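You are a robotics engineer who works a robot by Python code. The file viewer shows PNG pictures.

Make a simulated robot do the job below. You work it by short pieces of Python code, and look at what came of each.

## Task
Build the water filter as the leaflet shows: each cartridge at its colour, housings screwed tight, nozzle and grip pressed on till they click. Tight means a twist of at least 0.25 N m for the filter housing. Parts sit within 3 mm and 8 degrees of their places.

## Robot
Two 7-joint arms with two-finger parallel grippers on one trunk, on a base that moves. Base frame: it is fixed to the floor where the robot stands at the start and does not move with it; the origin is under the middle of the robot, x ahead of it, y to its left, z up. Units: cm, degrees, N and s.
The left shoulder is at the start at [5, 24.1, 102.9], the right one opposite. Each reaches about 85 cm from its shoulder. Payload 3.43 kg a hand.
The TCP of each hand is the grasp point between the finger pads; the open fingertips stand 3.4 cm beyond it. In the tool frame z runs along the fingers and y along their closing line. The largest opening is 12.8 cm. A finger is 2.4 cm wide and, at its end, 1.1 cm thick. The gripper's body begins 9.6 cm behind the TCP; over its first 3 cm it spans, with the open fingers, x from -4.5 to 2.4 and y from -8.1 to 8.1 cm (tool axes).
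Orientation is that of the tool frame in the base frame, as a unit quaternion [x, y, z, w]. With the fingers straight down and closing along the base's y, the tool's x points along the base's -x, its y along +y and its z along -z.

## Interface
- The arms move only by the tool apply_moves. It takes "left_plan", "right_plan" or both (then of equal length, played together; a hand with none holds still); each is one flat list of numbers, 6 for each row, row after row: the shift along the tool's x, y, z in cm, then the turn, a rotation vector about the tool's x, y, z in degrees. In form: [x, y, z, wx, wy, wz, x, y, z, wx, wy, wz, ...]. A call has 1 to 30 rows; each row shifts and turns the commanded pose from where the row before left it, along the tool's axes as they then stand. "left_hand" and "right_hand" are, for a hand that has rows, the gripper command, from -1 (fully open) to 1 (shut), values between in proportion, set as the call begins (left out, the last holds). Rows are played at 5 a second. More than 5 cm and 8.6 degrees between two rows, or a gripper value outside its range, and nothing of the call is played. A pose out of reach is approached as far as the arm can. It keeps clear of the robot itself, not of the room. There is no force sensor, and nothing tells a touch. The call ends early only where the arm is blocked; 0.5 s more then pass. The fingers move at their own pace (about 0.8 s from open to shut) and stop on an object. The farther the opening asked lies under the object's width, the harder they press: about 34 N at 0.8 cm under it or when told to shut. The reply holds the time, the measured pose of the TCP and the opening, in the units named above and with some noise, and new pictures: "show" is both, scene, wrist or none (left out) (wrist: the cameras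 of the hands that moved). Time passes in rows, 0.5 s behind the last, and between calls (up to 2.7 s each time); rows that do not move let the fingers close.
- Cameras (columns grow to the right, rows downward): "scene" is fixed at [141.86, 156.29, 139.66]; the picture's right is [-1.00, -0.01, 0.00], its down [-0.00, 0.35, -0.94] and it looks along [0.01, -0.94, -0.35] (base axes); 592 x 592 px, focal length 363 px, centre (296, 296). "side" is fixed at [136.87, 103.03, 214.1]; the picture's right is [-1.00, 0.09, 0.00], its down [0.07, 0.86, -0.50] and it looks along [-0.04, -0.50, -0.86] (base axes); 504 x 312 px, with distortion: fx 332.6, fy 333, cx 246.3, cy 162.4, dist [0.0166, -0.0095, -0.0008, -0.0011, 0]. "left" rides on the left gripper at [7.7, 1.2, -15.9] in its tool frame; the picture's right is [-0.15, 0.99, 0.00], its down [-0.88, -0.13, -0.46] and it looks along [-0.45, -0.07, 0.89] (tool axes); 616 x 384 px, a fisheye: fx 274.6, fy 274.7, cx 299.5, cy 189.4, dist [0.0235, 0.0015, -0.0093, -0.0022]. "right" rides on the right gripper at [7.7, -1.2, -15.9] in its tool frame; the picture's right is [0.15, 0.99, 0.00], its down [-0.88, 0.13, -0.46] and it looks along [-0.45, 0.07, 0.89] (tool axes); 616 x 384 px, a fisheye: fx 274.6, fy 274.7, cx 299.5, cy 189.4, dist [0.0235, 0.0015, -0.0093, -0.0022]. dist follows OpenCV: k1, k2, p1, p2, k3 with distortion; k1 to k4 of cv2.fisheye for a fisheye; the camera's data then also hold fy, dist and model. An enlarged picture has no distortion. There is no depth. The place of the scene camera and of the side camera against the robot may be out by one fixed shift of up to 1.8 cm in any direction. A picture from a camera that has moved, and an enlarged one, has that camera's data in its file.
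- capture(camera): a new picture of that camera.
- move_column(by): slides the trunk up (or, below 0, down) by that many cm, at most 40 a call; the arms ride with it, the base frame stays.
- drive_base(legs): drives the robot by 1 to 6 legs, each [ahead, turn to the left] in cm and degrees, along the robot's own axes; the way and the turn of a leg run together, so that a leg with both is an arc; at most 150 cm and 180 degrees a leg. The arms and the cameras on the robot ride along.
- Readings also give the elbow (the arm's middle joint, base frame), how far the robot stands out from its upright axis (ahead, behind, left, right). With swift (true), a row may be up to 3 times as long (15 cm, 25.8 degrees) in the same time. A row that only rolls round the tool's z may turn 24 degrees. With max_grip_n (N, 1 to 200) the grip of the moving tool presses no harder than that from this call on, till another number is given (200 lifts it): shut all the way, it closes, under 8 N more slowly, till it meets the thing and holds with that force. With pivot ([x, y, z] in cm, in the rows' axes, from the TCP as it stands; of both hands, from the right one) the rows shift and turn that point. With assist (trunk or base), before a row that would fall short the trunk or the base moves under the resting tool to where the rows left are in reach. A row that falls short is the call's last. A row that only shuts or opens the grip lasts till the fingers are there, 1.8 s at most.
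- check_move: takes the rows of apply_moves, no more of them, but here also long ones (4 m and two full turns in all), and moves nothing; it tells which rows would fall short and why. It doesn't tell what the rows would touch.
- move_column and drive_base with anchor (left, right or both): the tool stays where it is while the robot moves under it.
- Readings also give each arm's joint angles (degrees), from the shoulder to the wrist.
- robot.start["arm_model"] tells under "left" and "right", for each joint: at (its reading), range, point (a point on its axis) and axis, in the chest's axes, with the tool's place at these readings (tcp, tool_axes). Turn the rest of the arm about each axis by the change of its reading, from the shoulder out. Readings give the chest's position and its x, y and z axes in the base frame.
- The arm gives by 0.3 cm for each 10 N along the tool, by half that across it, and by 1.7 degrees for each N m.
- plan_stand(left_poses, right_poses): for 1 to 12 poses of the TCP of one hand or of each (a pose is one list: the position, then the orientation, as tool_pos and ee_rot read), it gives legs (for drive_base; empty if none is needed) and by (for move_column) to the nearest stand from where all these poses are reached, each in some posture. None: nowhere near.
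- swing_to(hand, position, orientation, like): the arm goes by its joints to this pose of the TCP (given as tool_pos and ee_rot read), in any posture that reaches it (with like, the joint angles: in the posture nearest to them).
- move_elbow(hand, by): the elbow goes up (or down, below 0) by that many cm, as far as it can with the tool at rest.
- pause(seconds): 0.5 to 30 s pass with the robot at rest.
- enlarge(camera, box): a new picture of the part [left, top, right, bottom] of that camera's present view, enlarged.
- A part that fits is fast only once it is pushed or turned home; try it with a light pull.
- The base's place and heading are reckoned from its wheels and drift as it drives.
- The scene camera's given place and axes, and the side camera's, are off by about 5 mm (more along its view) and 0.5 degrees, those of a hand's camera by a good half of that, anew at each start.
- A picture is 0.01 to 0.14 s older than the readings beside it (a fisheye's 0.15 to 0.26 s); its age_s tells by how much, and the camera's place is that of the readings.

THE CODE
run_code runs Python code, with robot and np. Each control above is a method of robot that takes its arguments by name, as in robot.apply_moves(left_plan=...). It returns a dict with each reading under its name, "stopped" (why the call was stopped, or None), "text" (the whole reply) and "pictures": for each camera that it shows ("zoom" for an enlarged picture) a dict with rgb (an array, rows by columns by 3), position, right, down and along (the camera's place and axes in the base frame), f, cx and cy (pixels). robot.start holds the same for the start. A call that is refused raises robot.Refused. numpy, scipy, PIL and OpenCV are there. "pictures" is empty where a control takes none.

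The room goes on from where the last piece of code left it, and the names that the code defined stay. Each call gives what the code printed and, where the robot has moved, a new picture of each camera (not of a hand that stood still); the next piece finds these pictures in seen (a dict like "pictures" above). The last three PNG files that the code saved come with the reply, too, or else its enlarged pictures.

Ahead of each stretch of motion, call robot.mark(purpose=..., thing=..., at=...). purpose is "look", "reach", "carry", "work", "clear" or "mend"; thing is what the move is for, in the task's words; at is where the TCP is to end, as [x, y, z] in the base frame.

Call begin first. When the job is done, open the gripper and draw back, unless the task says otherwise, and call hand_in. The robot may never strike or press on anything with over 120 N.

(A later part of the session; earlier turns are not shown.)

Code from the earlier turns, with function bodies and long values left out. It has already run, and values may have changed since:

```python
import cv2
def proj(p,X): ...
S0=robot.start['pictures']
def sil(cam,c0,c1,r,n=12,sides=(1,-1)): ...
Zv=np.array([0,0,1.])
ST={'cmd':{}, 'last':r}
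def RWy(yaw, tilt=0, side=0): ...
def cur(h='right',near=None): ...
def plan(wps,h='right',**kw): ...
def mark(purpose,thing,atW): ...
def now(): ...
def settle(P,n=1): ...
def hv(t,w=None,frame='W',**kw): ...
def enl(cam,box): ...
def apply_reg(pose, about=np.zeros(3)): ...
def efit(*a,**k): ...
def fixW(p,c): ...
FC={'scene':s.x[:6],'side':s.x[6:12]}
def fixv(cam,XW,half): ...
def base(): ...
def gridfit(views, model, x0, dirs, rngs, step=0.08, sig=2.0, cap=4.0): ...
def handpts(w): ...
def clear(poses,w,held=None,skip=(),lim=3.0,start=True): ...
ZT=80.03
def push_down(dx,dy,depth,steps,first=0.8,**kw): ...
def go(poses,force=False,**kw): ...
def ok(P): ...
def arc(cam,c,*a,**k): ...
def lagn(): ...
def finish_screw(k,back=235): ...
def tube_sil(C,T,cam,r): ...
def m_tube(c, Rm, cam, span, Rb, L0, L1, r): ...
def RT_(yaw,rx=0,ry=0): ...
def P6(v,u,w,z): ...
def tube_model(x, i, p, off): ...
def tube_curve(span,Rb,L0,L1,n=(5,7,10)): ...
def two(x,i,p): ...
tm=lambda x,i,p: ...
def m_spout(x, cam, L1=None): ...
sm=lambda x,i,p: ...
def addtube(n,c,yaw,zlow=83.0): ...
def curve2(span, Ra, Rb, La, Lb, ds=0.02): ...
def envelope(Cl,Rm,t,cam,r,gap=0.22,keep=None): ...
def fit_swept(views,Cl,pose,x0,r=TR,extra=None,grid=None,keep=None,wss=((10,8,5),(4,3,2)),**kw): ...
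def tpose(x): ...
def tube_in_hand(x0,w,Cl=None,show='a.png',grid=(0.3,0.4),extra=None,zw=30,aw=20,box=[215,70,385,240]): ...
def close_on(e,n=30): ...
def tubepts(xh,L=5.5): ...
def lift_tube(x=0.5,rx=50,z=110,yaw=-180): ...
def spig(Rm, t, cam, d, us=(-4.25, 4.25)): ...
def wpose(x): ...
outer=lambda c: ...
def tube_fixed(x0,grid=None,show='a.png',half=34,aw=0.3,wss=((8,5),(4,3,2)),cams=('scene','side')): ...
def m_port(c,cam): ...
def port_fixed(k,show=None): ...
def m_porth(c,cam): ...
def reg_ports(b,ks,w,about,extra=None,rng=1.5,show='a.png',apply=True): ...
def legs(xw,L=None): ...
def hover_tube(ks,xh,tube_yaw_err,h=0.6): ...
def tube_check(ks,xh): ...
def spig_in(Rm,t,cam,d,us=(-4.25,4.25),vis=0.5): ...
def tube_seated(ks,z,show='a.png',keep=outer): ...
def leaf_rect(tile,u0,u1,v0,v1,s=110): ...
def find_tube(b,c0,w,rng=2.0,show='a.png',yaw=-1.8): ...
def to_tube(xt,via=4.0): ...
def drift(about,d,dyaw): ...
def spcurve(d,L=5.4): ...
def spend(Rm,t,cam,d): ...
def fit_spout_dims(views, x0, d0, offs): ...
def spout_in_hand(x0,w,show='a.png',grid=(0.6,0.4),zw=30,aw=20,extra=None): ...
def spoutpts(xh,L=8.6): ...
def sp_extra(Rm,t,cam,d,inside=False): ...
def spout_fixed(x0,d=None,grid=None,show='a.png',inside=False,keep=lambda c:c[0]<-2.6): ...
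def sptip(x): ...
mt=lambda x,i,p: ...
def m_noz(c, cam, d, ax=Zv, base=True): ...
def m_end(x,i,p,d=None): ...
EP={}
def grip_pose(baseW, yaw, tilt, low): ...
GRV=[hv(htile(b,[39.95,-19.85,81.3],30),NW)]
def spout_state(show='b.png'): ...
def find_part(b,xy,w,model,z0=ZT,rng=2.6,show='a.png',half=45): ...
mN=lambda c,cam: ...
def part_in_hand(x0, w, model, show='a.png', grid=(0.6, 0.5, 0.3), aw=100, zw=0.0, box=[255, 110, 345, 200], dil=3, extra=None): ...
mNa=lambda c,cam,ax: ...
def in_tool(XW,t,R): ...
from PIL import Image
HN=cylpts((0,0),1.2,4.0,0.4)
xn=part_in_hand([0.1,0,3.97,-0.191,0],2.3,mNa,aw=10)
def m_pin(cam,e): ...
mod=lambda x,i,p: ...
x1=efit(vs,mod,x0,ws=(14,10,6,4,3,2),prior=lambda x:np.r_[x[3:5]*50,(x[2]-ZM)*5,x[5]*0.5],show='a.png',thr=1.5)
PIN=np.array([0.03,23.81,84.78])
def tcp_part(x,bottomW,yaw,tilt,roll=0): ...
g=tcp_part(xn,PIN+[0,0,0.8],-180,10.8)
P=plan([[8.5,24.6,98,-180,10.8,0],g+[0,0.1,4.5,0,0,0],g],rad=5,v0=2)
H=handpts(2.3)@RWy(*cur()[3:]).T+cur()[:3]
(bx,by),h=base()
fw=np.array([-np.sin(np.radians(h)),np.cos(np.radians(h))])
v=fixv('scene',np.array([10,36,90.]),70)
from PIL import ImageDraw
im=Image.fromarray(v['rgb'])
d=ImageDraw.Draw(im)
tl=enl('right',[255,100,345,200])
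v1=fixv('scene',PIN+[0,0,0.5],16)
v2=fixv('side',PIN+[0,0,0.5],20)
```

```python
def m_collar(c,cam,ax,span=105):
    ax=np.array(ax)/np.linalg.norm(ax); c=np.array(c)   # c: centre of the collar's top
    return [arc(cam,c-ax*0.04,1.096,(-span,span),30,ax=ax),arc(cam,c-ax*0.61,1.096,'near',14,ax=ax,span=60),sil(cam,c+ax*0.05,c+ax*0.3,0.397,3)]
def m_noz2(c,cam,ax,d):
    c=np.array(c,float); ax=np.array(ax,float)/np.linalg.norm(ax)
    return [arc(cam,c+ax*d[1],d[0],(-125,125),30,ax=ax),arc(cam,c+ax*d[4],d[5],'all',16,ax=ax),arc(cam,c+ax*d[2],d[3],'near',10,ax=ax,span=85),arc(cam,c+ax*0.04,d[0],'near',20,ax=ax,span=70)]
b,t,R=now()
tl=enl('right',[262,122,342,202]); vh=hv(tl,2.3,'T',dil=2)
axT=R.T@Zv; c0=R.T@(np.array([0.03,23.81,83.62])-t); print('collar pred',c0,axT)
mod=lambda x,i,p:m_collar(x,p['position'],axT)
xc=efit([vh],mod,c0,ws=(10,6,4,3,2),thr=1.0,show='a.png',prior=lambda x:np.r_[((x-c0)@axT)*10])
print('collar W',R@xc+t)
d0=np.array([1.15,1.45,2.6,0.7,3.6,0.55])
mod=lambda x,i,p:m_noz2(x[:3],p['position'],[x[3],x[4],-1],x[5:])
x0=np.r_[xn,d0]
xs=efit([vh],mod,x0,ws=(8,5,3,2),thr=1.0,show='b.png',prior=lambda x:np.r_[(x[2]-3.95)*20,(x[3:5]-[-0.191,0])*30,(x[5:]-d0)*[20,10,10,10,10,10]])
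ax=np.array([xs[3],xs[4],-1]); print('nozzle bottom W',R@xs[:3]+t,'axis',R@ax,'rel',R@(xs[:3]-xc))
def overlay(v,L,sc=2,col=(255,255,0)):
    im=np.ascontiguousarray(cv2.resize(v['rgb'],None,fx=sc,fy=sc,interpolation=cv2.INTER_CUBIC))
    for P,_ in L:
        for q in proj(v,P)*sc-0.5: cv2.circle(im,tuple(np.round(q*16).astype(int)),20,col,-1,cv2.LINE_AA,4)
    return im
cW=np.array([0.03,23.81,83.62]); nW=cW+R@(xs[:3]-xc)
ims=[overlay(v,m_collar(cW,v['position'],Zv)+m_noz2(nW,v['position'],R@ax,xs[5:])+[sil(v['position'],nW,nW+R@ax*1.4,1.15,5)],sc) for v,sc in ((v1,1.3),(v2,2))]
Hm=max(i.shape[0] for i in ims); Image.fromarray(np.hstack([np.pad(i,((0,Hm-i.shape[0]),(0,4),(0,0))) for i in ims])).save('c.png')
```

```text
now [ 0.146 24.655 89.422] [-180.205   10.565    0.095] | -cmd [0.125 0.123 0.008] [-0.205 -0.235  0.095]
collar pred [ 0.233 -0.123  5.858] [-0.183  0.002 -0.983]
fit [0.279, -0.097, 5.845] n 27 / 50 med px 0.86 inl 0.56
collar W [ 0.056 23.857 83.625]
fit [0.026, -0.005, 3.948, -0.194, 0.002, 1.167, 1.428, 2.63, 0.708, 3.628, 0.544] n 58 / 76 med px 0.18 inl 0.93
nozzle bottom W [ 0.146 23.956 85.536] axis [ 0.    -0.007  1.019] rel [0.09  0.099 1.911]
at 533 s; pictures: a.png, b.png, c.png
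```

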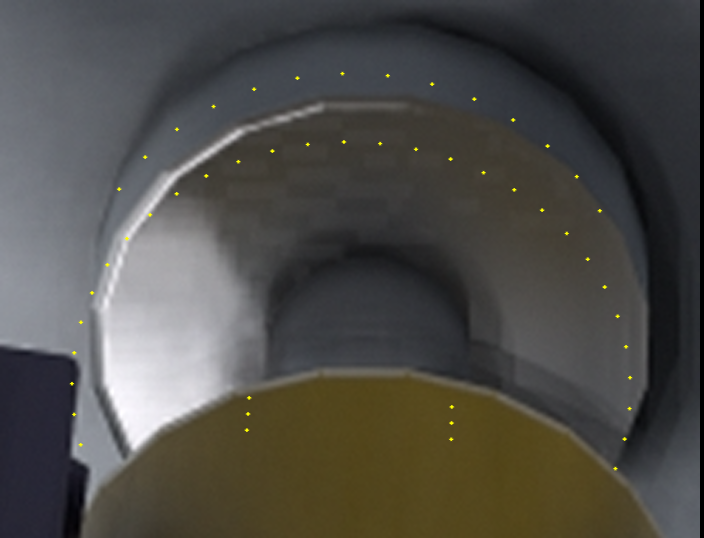

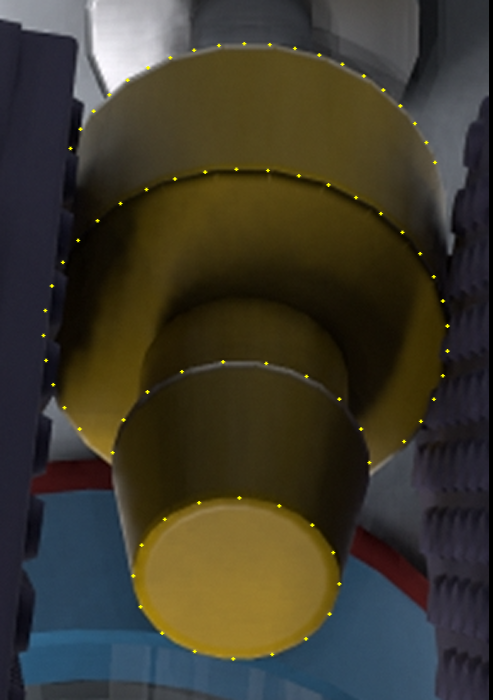

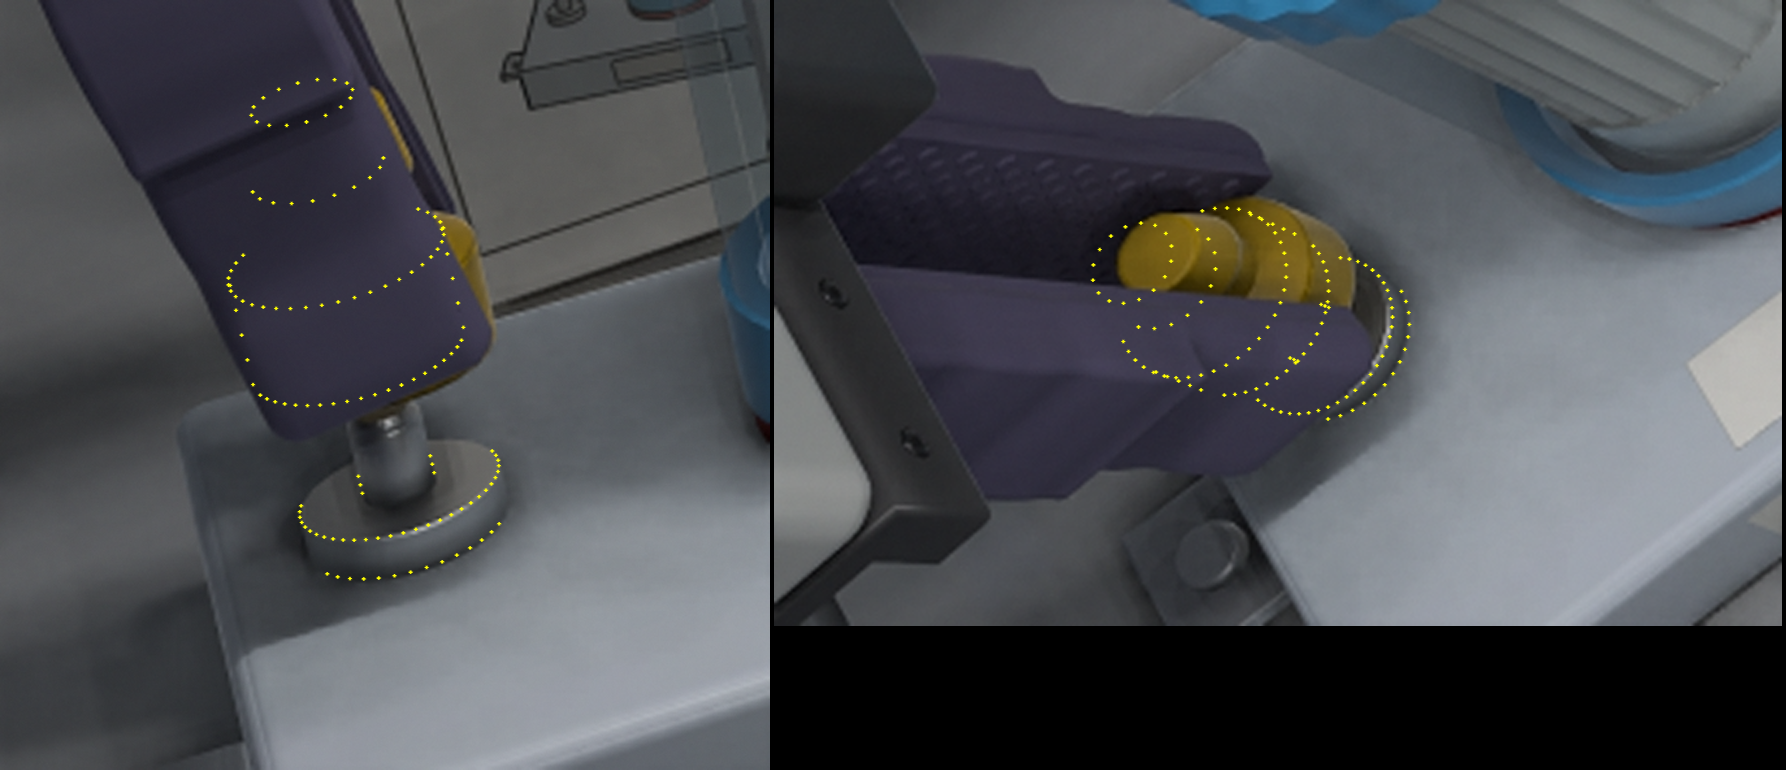

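```python
def pin_rel(b,t,R,cW,part,x0,w,d=None,box=[262,122,342,202],rng=0.6):
    tl=enl('right',box); vh=hv(tl,w,'T',dil=2)
    axT=R.T@Zv; c0=R.T@(np.array(cW)-t)
    mod=lambda x,i,p:m_collar(x,p['position'],axT)[:2]
    E=(R.T@np.eye(3)[:2].T).T
    c1=gridfit([vh],mod,c0,E,(rng,rng),step=0.03)
    xc=efit([vh],mod,c1,ws=(5,4,3,2),thr=1.0,show='a.png',prior=lambda x:np.r_[((x-c0)@axT)*10])
    print('collar W',R@xc+t); return xc,vh
xc,vh=pin_rel(b,t,R,cW,None,None,2.3)
print('rel',R@(xs[:3]-xc))
nW=cW+R@(xs[:3]-xc)
def both(Lf,sc=(1.3,2),name='c.png',vs=None):
    ims=[overlay(v,Lf(v['position']),s) for v,s in zip(vs or (v1,v2),sc)]
    Hm=max(i.shape[0] for i in ims); Image.fromarray(np.hstack([np.pad(i,((0,Hm-i.shape[0]),(0,4),(0,0))) for i in ims])).save(name)
both(lambda cam:m_collar(cW,cam,Zv)+m_noz2(nW,cam,R@ax,xs[5:])+[sil(cam,nW,nW+R@ax*1.4,1.15,5)])
```

```text
grid [0.09 0.24] score 138 next 41
fit [0.325, -0.007, 6.306] n 42 / 44 med px 0.66 inl 0.71
collar W [ 0.147 23.818 83.163]
rel [-0.001  0.139  2.373]
at 533 s; pictures: a.png, c.png
```

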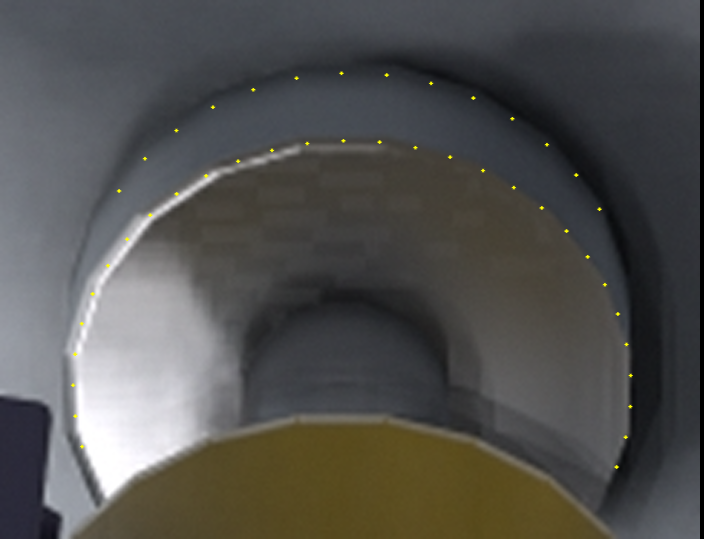

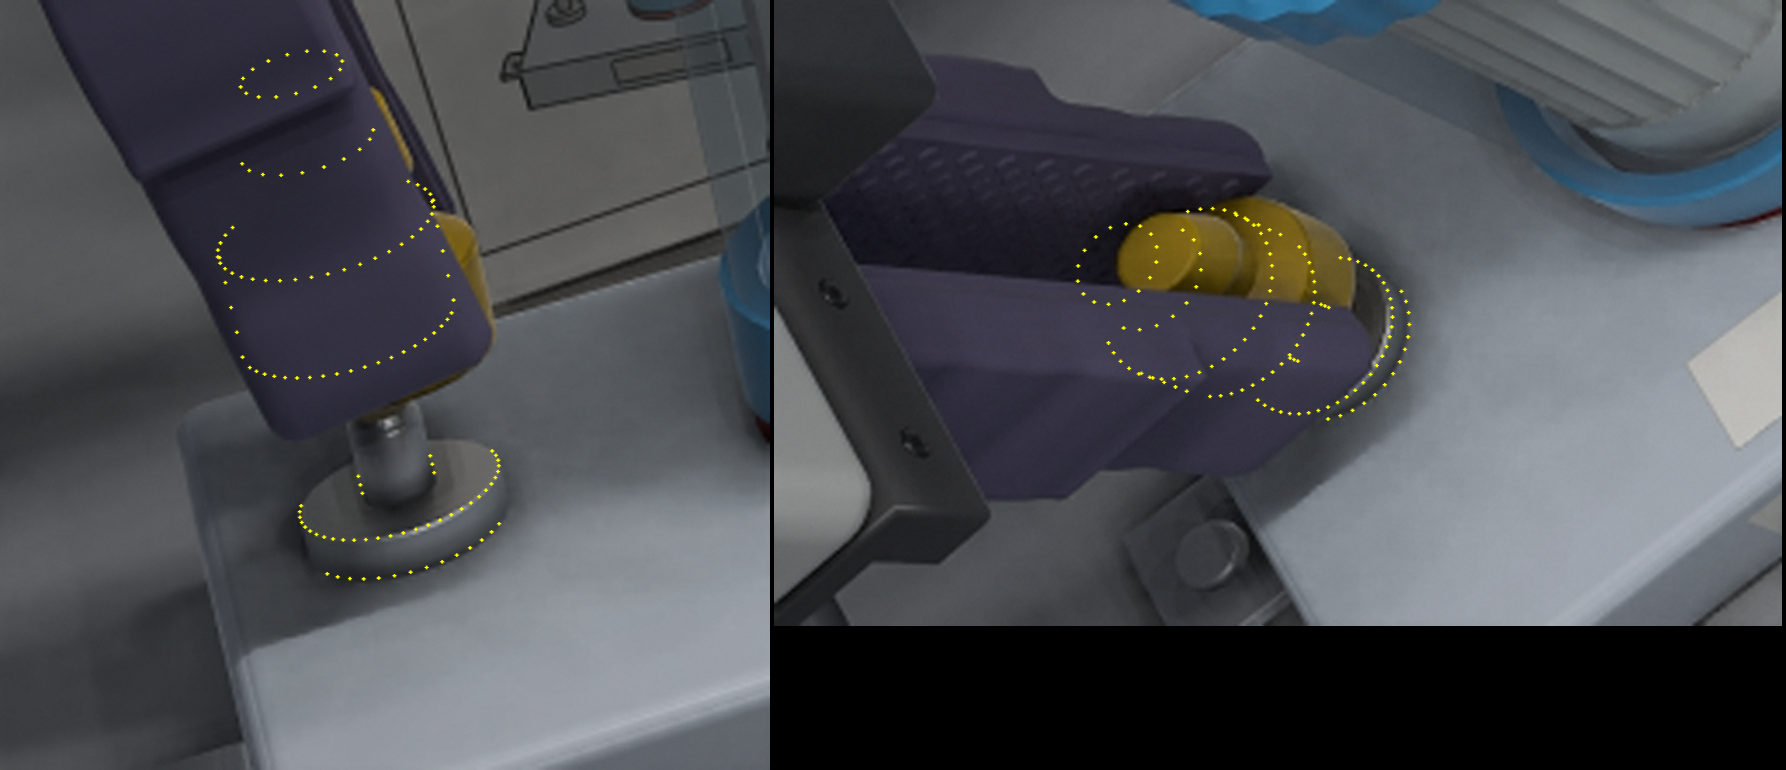

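```python
def yellowness(rgb):
    a=cv2.GaussianBlur(rgb.astype(np.float32),(0,0),1.0); return (a[...,0]+a[...,1])/2-a[...,2]
def colour_view(v,f=yellowness,thr=18,dil=4,fingers=True):
    q=dict(v); y=f(v['rgb']); m=(y>thr).astype(np.uint8)
    near=cv2.dilate(m,np.ones((2*dil+1,)*2,np.uint8))>0; q['mask']=~near; return q
c1v,c2v=colour_view(v1),colour_view(v2)
# the near finger hides parts: drop its outline by hand
def poly_mask(v,pts):
    m=np.zeros(v['rgb'].shape[:2],np.uint8); cv2.fillPoly(m,[np.array(pts,np.int32)],1); v['mask']=(v.get('mask') if v.get('mask') is not None else False)|(m>0); return v
poly_mask(c1v,[(0,0),(255,0),(292,95),(340,170),(376,245),(384,285),(340,298),(290,312),(220,345),(0,300)])
poly_mask(c2v,[(0,130),(290,148),(310,180),(200,260),(0,260)])
dN=xs[5:].copy(); axW=R@ax/np.linalg.norm(ax)
def noz_fix(c,cam,axW):
    return m_noz2(c,cam,axW,dN)+[sil(cam,c+axW*0.2,c+axW*1.25,dN[0],6),sil(cam,c+axW*2.75,c+axW*3.45,0.63,4),arc(cam,c+axW*dN[1],dN[0],'far',14,ax=axW,span=50)]
mod=lambda x,i,p:noz_fix(x,p['position'],axW)
n0=gridfit([c1v,c2v],mod,[0.05,23.7,85.5],np.eye(3),(0.4,0.4,0.4),step=0.05)
nf=efit([c1v,c2v],mod,n0,ws=(4,3,2),thr=1.0,show='a.png')
mod=lambda x,i,p:m_end(x,i,p,EP[1][3:])[:2]+[sil(p['position'],np.array(x)+Zv*0.75,np.array(x)+Zv*1.4,0.397,5)]
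v1m=poly_mask(dict(v1),[(0,0),(592,0),(592,290),(290,325),(0,350)]); v2m=poly_mask(dict(v2),[(0,0),(285,0),(294,150),(300,185),(250,240),(0,313)])
pf=efit([v1m,v2m],mod,EP[1][:3],ws=(4,3,2),thr=1.0,show='b.png',prior=lambda x:(x-EP[1][:3])*5)
print('nozzle rel to collar top',nf-pf-[0,0,0.625])
```

```text
grid [ 0.05 -0.1  -0.2 ] score 267 next 188
fit [0.104, 23.601, 85.305] n 78 / 220 med px 0.50 inl 0.73
fit [0.056, 23.814, 82.947] n 65 / 96 med px 0.48 inl 0.83
nozzle rel to collar top [ 0.048 -0.212  1.733]
at 533 s; pictures: a.png, b.png
```

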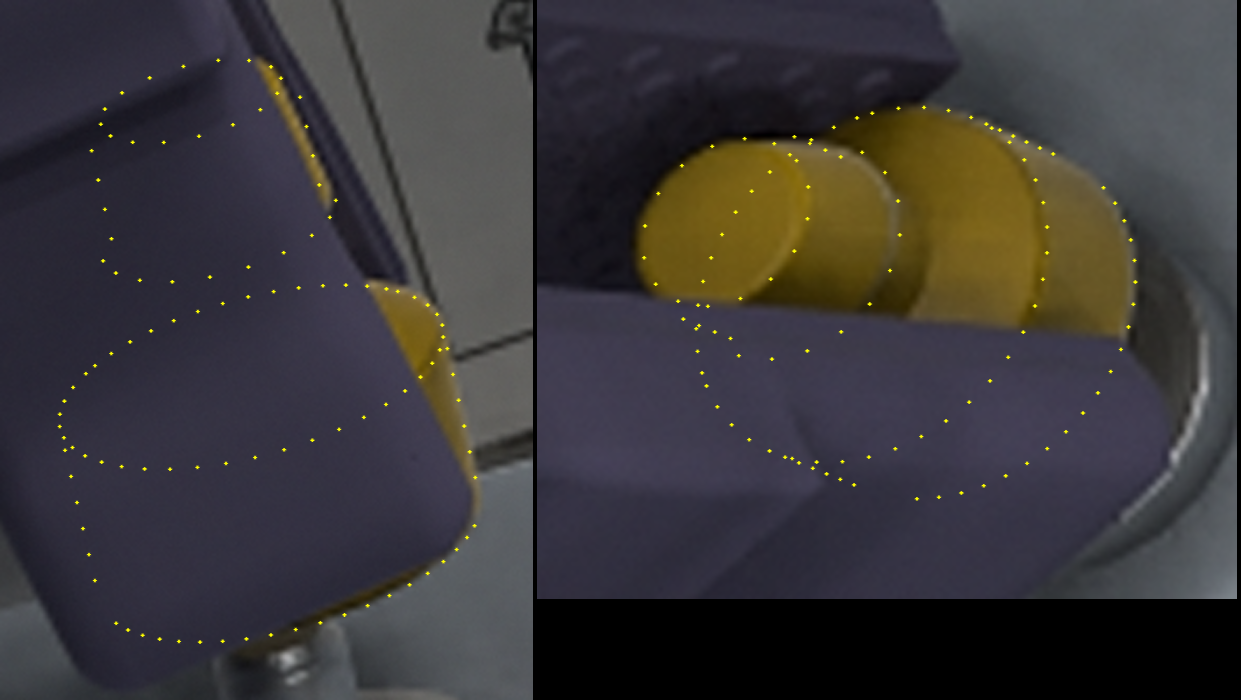

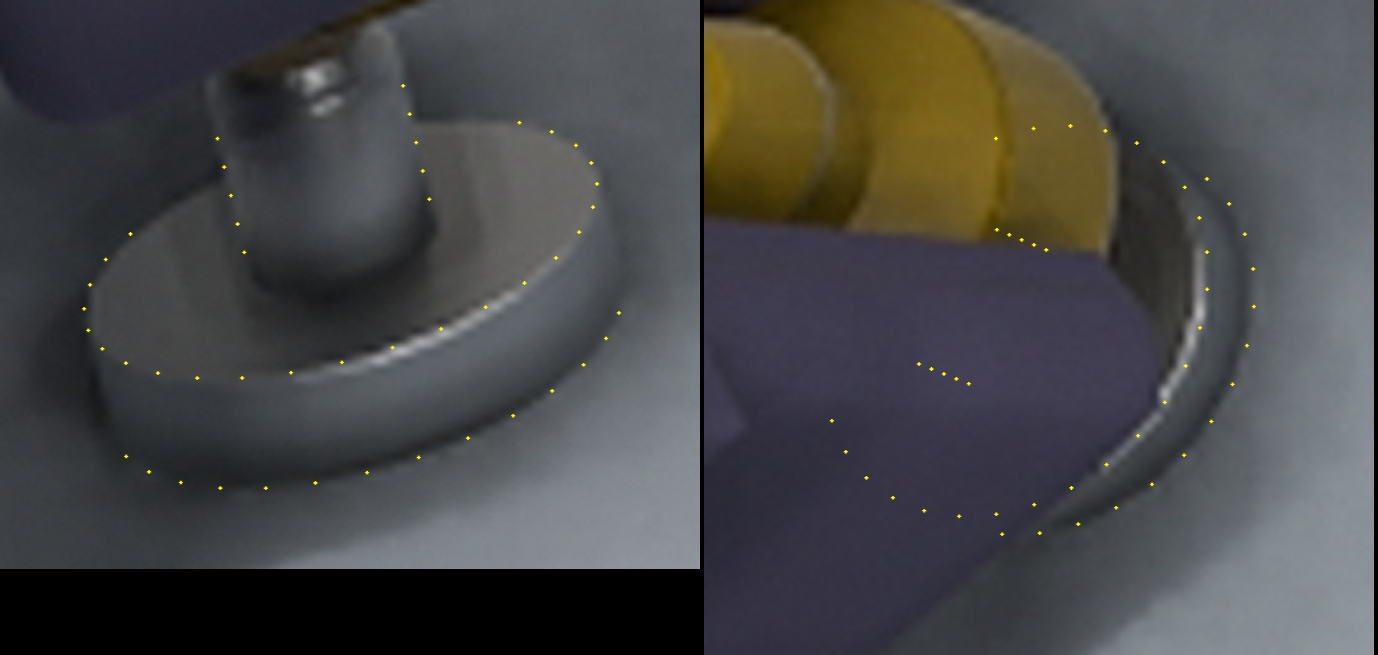

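```python
camT=vh['position']; dirT=(xc-camT)/np.linalg.norm(xc-camT); axT=R.T@Zv
for dz in (1.73,1.8):
    s=((xs[:3]-xc)@axT-dz)/(dirT@axT); xc2=xc+s*dirT; print(dz,'hand cam rel',R@(xs[:3]-xc2))
print(ok([cur()+[0,0.22,-3.2,0,0,0]]))
```

```text
1.73 hand cam rel [ 0.04  -0.221  1.73 ]
1.8 hand cam rel [ 0.036 -0.182  1.8  ]
OK
at 533 s; pictures: scene, side
```

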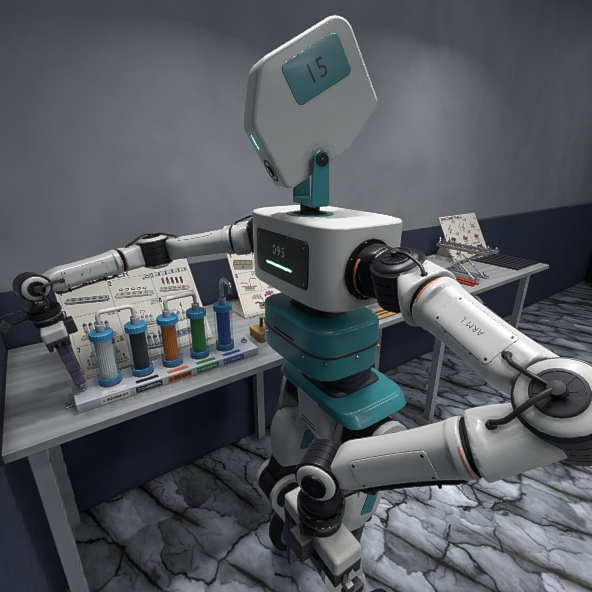

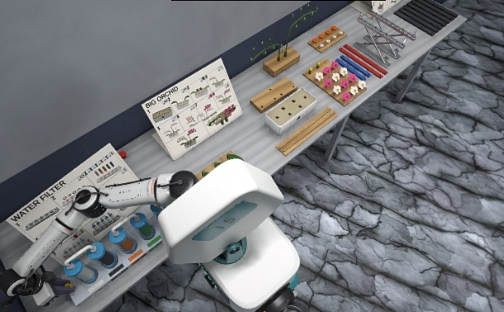

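```python
HOV=dict(c=cur(),t=t.copy(),rel=np.array([0.04,-0.215,1.73]))
mark('carry','nozzle',cur()+[-0.04,0.22,-1.1,0,0,0])
r=push_down(-0.04,0.22,1.1,[0.1,0.35,0.65,0.9,1,1],first=0.9)
b,t,R=now(); print('moved',t-HOV['t'])
def fixnoz(n0,polys=None,show='a.png',rng=0.4):
    global v1,v2
    v1=fixv('scene',PIN+[0,0,0.5],16); v2=fixv('side',PIN+[0,0,0.5],20)
    vs=[colour_view(v1),colour_view(v2)]
    mod=lambda x,i,p:noz_fix(x,p['position'],axW)
    n=gridfit(vs,mod,n0,np.eye(3),(0.2,0.2,rng),step=0.05)
    return efit(vs,mod,n,ws=(4,3,2),thr=1.0,show=show)
nf2=fixnoz(nf+(t-HOV['t'])); print('nozzle rel collar',nf2-pf-[0,0,0.625])
tl=enl('right',[262,122,342,202]); vh=hv(tl,2.3,'T',dil=2)
mod=lambda x,i,p:m_noz2(x[:3],p['position'],[x[3],x[4],-1],dN)
xs2=efit([vh],mod,xs[:5],ws=(8,5,3,2),thr=1.0,show='b.png'); print(xs2-xs[:5]); Image.fromarray(tl['rgb']).save('c.png')
```

```text
t 534.1 stopped: None 
 tcp [-0.003 24.82  88.439] [-180.299   10.676    0.06 ] | meas-cmd [0.015 0.068 0.125] [-0.299 -0.124  0.06 ] | w 2.24
 q [78.0, 36.4, -83.7, 52.9, -94.6, 93.9, 14.4] elbow [  5.377   0.012 115.379] chest [-36.672 -29.296 120.329]
went down 0.7999999999999972 of 1.1
now [ 0.204 24.831 88.426] [-180.238   10.52     0.185] | -cmd [0.222 0.079 0.111] [-0.238 -0.28   0.185]
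moved [ 0.058  0.176 -0.996]
grid [-0.05  0.05  0.1 ] score 294 next 217
fit [0.05, 23.808, 84.431] n 91 / 220 med px 0.49 inl 0.77
nozzle rel collar [-0.006 -0.006  0.858]
fit [0.027, 0.001, 3.945, -0.194, 0.0] n 59 / 76 med px 0.18 inl 0.92
[ 0.001  0.005 -0.004 -0.    -0.002]
at 534 s; pictures: scene, right, side, a.png, b.png, c.png
```

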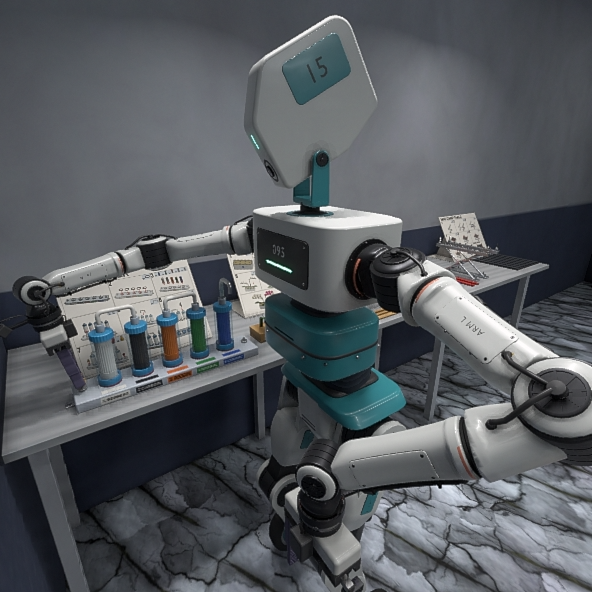

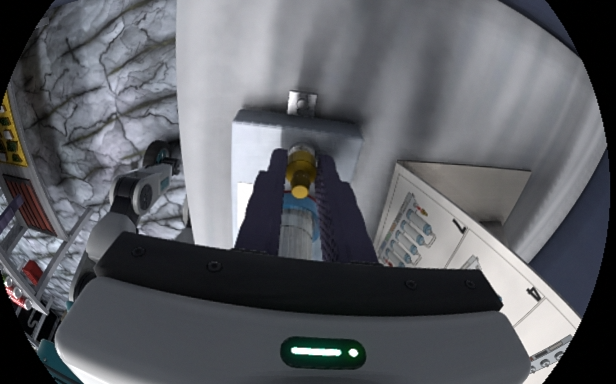

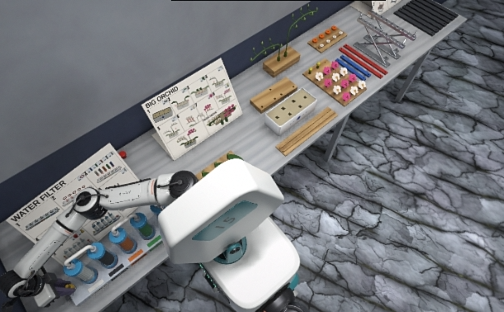

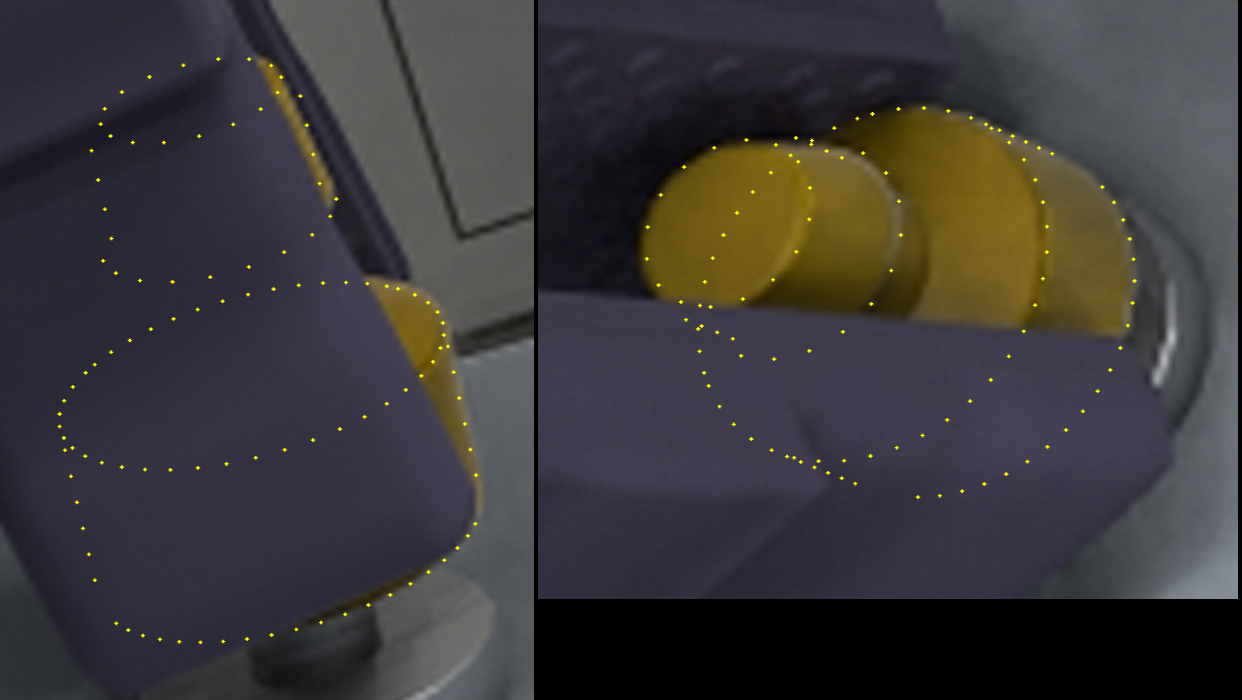

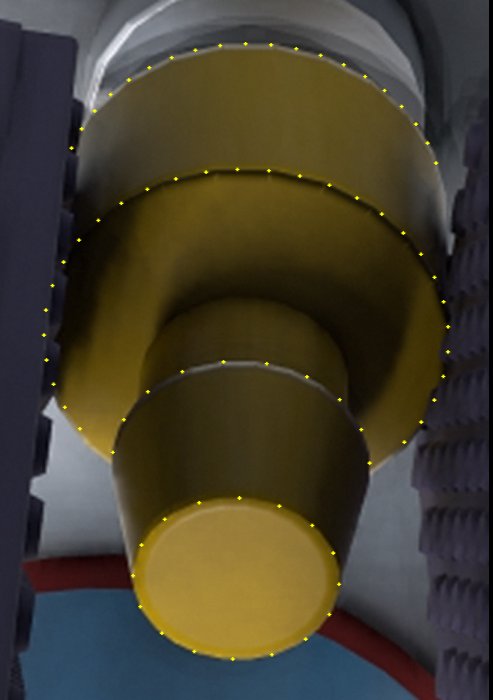

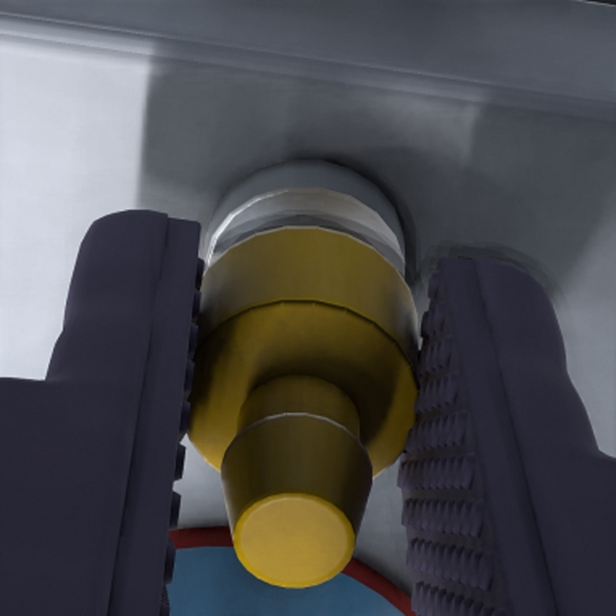

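```python
ENT=dict(c=cur(),t=t.copy(),n=nf2.copy())
mark('work','nozzle',cur()+[0,0,-0.9,0,0,0])
r=push_down(0,0,1.9,[0.22,0.44,0.64,0.84,1,1])
b,t,R=now(); print('moved',t-ENT['t'])
nf3=fixnoz(nf2+(t-ENT['t'])+[0,0,0.1],rng=0.5); print('nozzle rel collar',nf3-pf-[0,0,0.625])
tl=enl('right',[262,122,342,202]); vh=hv(tl,2.3,'T',dil=2)
mod=lambda x,i,p:m_noz2(x[:3],p['position'],[x[3],x[4],-1],dN)
x0=gridfit([vh],mod,xs[:5],[[0.19,0,-1,0,0],[1,0,0,0,0]],(0.6,0.2),step=0.04)
xs3=efit([vh],mod,x0,ws=(8,5,3,2),thr=1.0,show='b.png'); print(xs3-xs[:5]); Image.fromarray(tl['rgb']).save('c.png')
```

```text
t 535.4 stopped: None 
 tcp [ 0.02  24.786 87.419] [-180.211   10.753    0.267] | meas-cmd [0.039 0.034 1.005] [-0.211 -0.047  0.267] | w 2.24
 q [77.1, 35.4, -83.8, 51.0, -95.0, 92.9, 13.4] elbow [  4.839   0.217 114.709] chest [-36.783 -29.544 120.579]
went down 1.019999999999996 of 1.9
now [-0.013 24.842 87.484] [-180.229   10.612    0.248] | -cmd [0.005 0.091 1.07 ] [-0.229 -0.188  0.248]
moved [-0.217  0.011 -0.942]
grid [ 0.2  -0.   -0.05] score 289 next 207
fit [0.04, 23.818, 83.564] n 89 / 220 med px 0.84 inl 0.64
nozzle rel collar [-0.016  0.005 -0.008]
grid [0. 0.] score 228 next 195
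fit [0.023, 0.007, 3.949, -0.192, -0.001] n 59 / 76 med px 0.25 inl 0.88
[-0.003  0.012  0.001  0.002 -0.003]
at 535 s; pictures: scene, right, side, a.png, b.png, c.png
```

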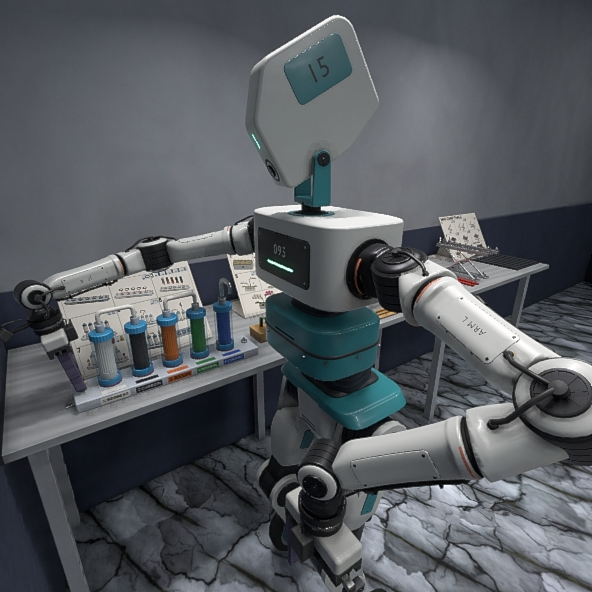

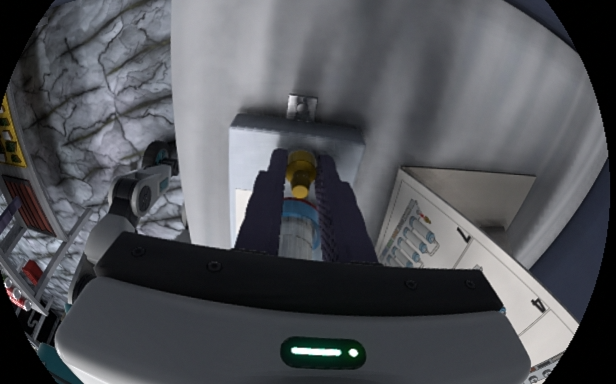

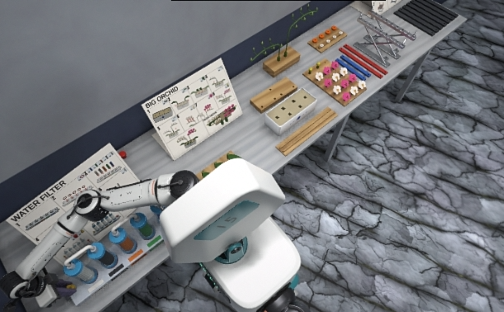

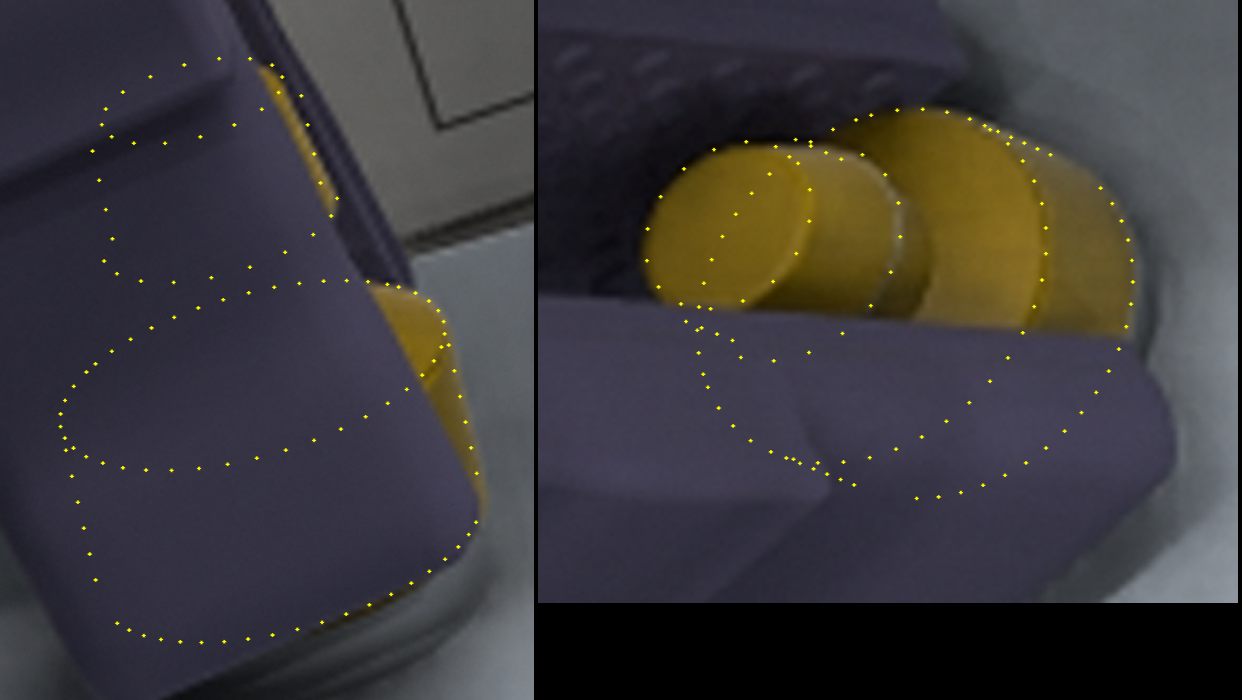

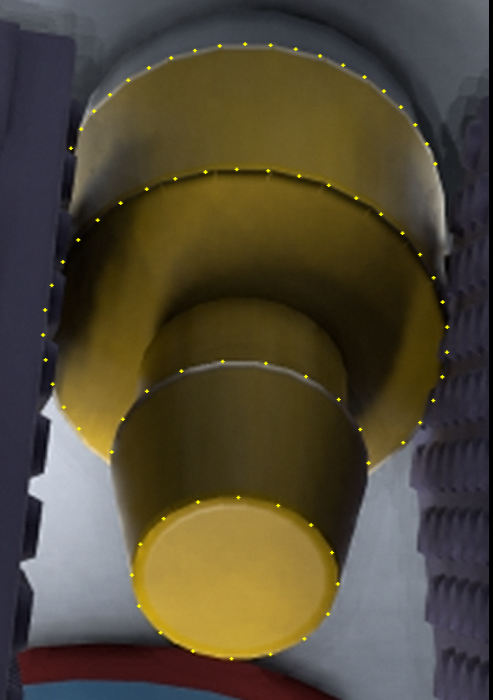

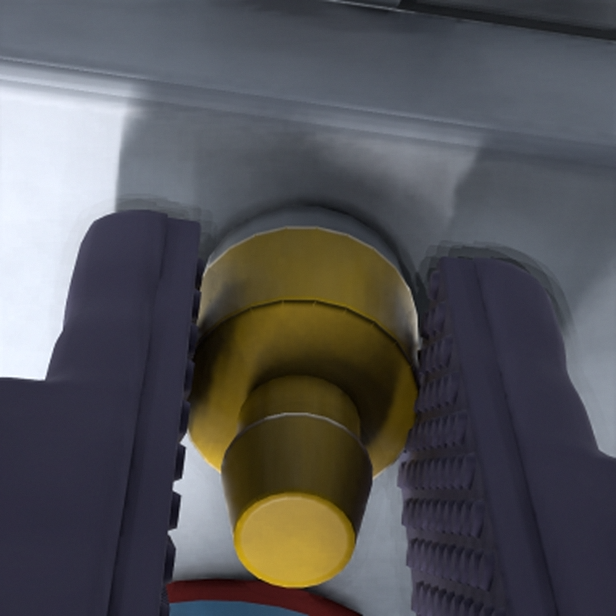

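```python
PRS=dict(c=cur(),t=t.copy(),n=nf3.copy(),v1=v1,v2=v2,tl=tl)
c=cur(); zt=87.47+0.27
mark('work','nozzle',np.r_[c[:2],87.5])
P=np.array([np.r_[c[:2],z,c[3:]] for z in (c[2]+0.55,c[2]+1.05,zt,zt,zt)])
r=go(P)
ts=[]
for i in range(3):
    b,t,R=now(); ts.append(t)
t=np.mean(ts,0); print('moved',t-PRS['t'])
nf4=fixnoz(nf3+[0,0,0.1],rng=0.4); print('nozzle rel collar',nf4-pf-[0,0,0.625])
tl=enl('right',[262,122,342,202]); vh=hv(tl,2.3,'T',dil=2)
xs4=efit([vh],mod,xs3,ws=(8,5,3,2),thr=1.0,show=None); print(xs4-xs[:5])
Image.fromarray(np.hstack([PRS['tl']['rgb'],tl['rgb']])).save('c.png')
Image.fromarray(np.hstack([PRS['v1']['rgb'],v1['rgb']])).save('b.png')
```

```text
t 536.5 stopped: None 
 tcp [ 0.028 24.779 87.429] [-180.205   10.606    0.199] | meas-cmd [ 0.046  0.028 -0.311] [-0.205 -0.194  0.199] | w 2.24
 q [77.2, 36.3, -83.8, 52.7, -94.9, 92.9, 14.3] elbow [  5.065  -0.299 114.869] chest [-36.635 -29.102 120.379]
now [ 0.049 24.918 87.491] [-180.174   10.505    0.088] | -cmd [ 0.067  0.167 -0.249] [-0.174 -0.295  0.088]
now [ 0.049 24.918 87.491] [-180.174   10.505    0.088] | -cmd [ 0.067  0.167 -0.249] [-0.174 -0.295  0.088]
now [ 0.049 24.918 87.491] [-180.174   10.505    0.088] | -cmd [ 0.067  0.167 -0.249] [-0.174 -0.295  0.088]
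moved [0.062 0.076 0.007]
grid [ 0.05 -0.   -0.15] score 285 next 208
fit [0.047, 23.814, 83.556] n 86 / 220 med px 0.71 inl 0.72
nozzle rel collar [-0.009  0.001 -0.017]
fit [0.017, 0.007, 3.937, -0.189, -0.001] n 57 / 76 med px 0.26 inl 0.88
[-0.009  0.012 -0.011  0.005 -0.003]
at 537 s; pictures: scene, side, a.png, c.png, b.png
```

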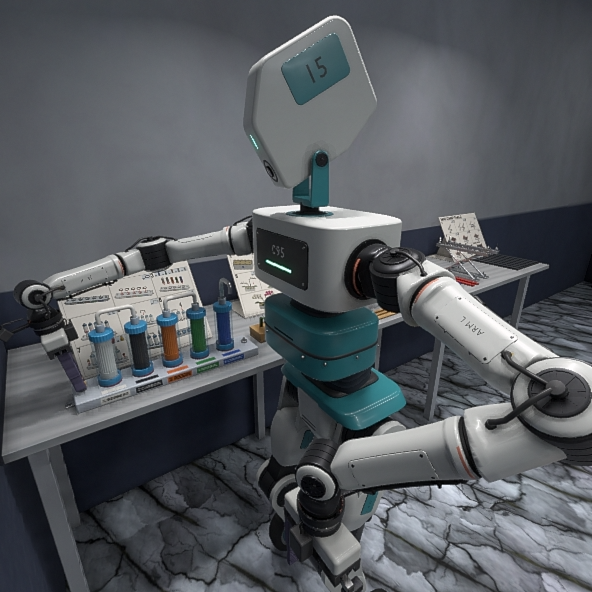

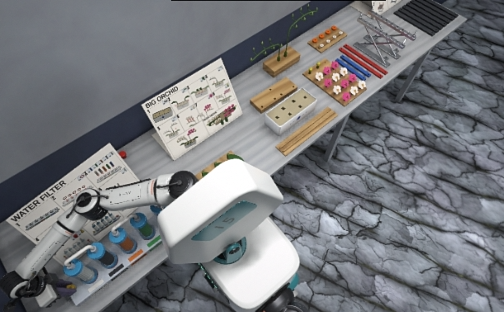

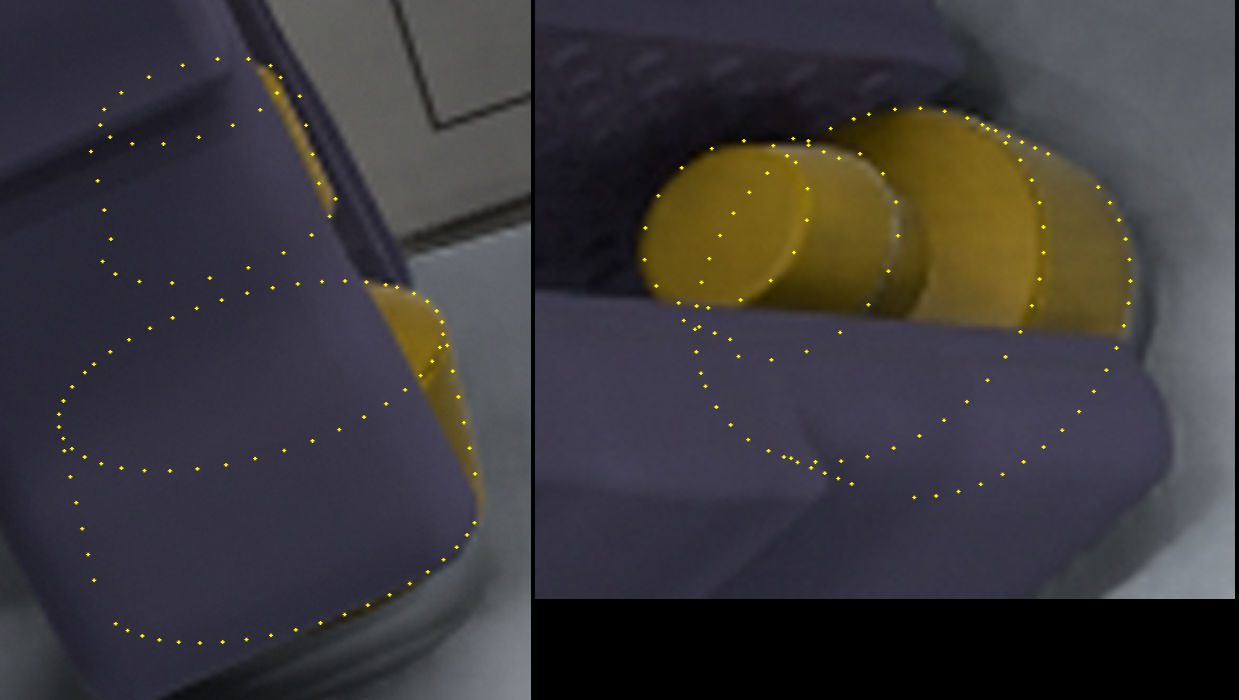

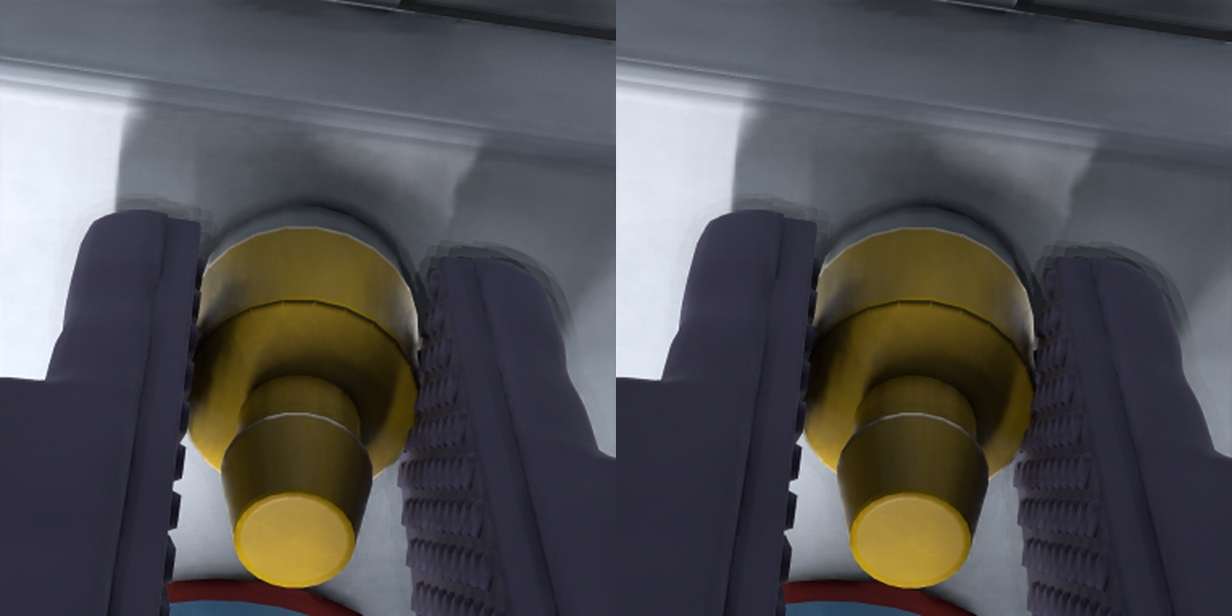

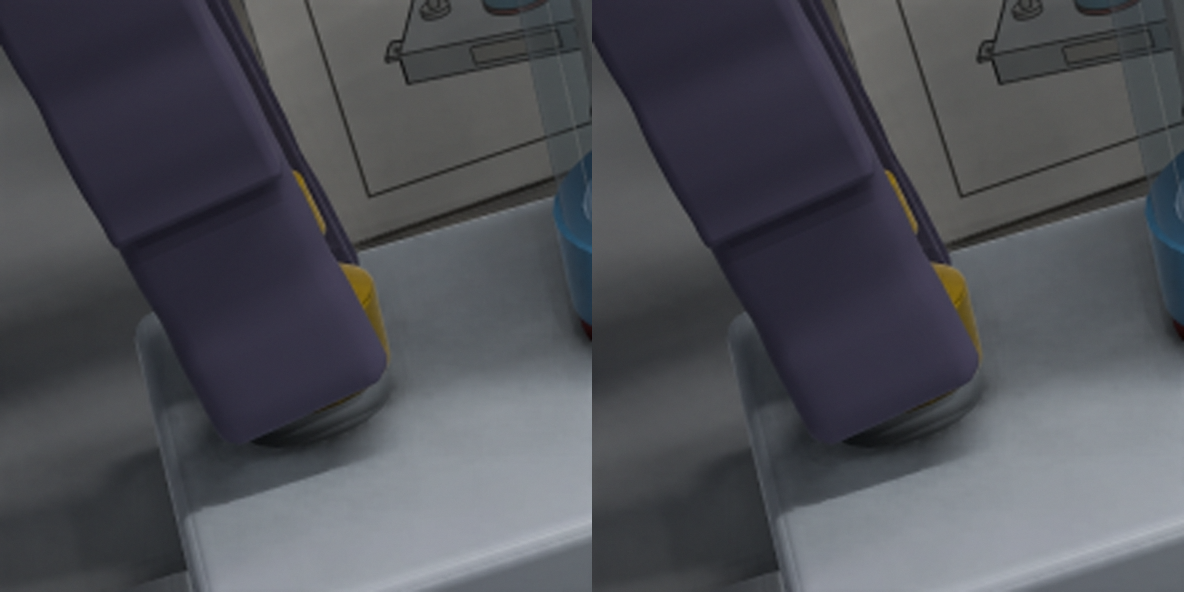

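```python
GW=np.array([39.95,-19.85,ZT])
print(type(GRV), len(GRV) if isinstance(GRV,(list,tuple)) else GRV.keys())
gv=GRV[0] if isinstance(GRV,(list,tuple)) else GRV
print(gv['position'], gv['rgb'].shape)
Image.fromarray(gv['rgb']).save('a.png')
print(list(S0.keys()))
for k in globals().copy():
    if k.lower().startswith(('gr','rg')): print(k,type(globals()[k]))
v=fixv('side',GW+[-5,0,8],45); Image.fromarray(v['rgb']).save('b.png')
u,w_=proj(fixW(S0['side'],FC['side']),GW)[0]; print(u,w_)
Image.fromarray(S0['side']['rgb'][int(w_)-30:int(w_)+60,int(u)-50:int(u)+70]).resize((960,720),Image.BICUBIC).save('c.png')
```

```text
<class 'list'> 1
[ 11.872 -21.722 111.637] (616, 616, 3)
['scene', 'right', 'left', 'side']
RG <class 'list'>
grab <class 'function'>
grp <class 'list'>
gridfit <class 'function'>
grip_cart <class 'function'>
grip_hous <class 'function'>
grip_pose <class 'function'>
GRV <class 'list'>
124.11588860501068 156.97237058864204
at 537 s; pictures: a.png, b.png, c.png
```

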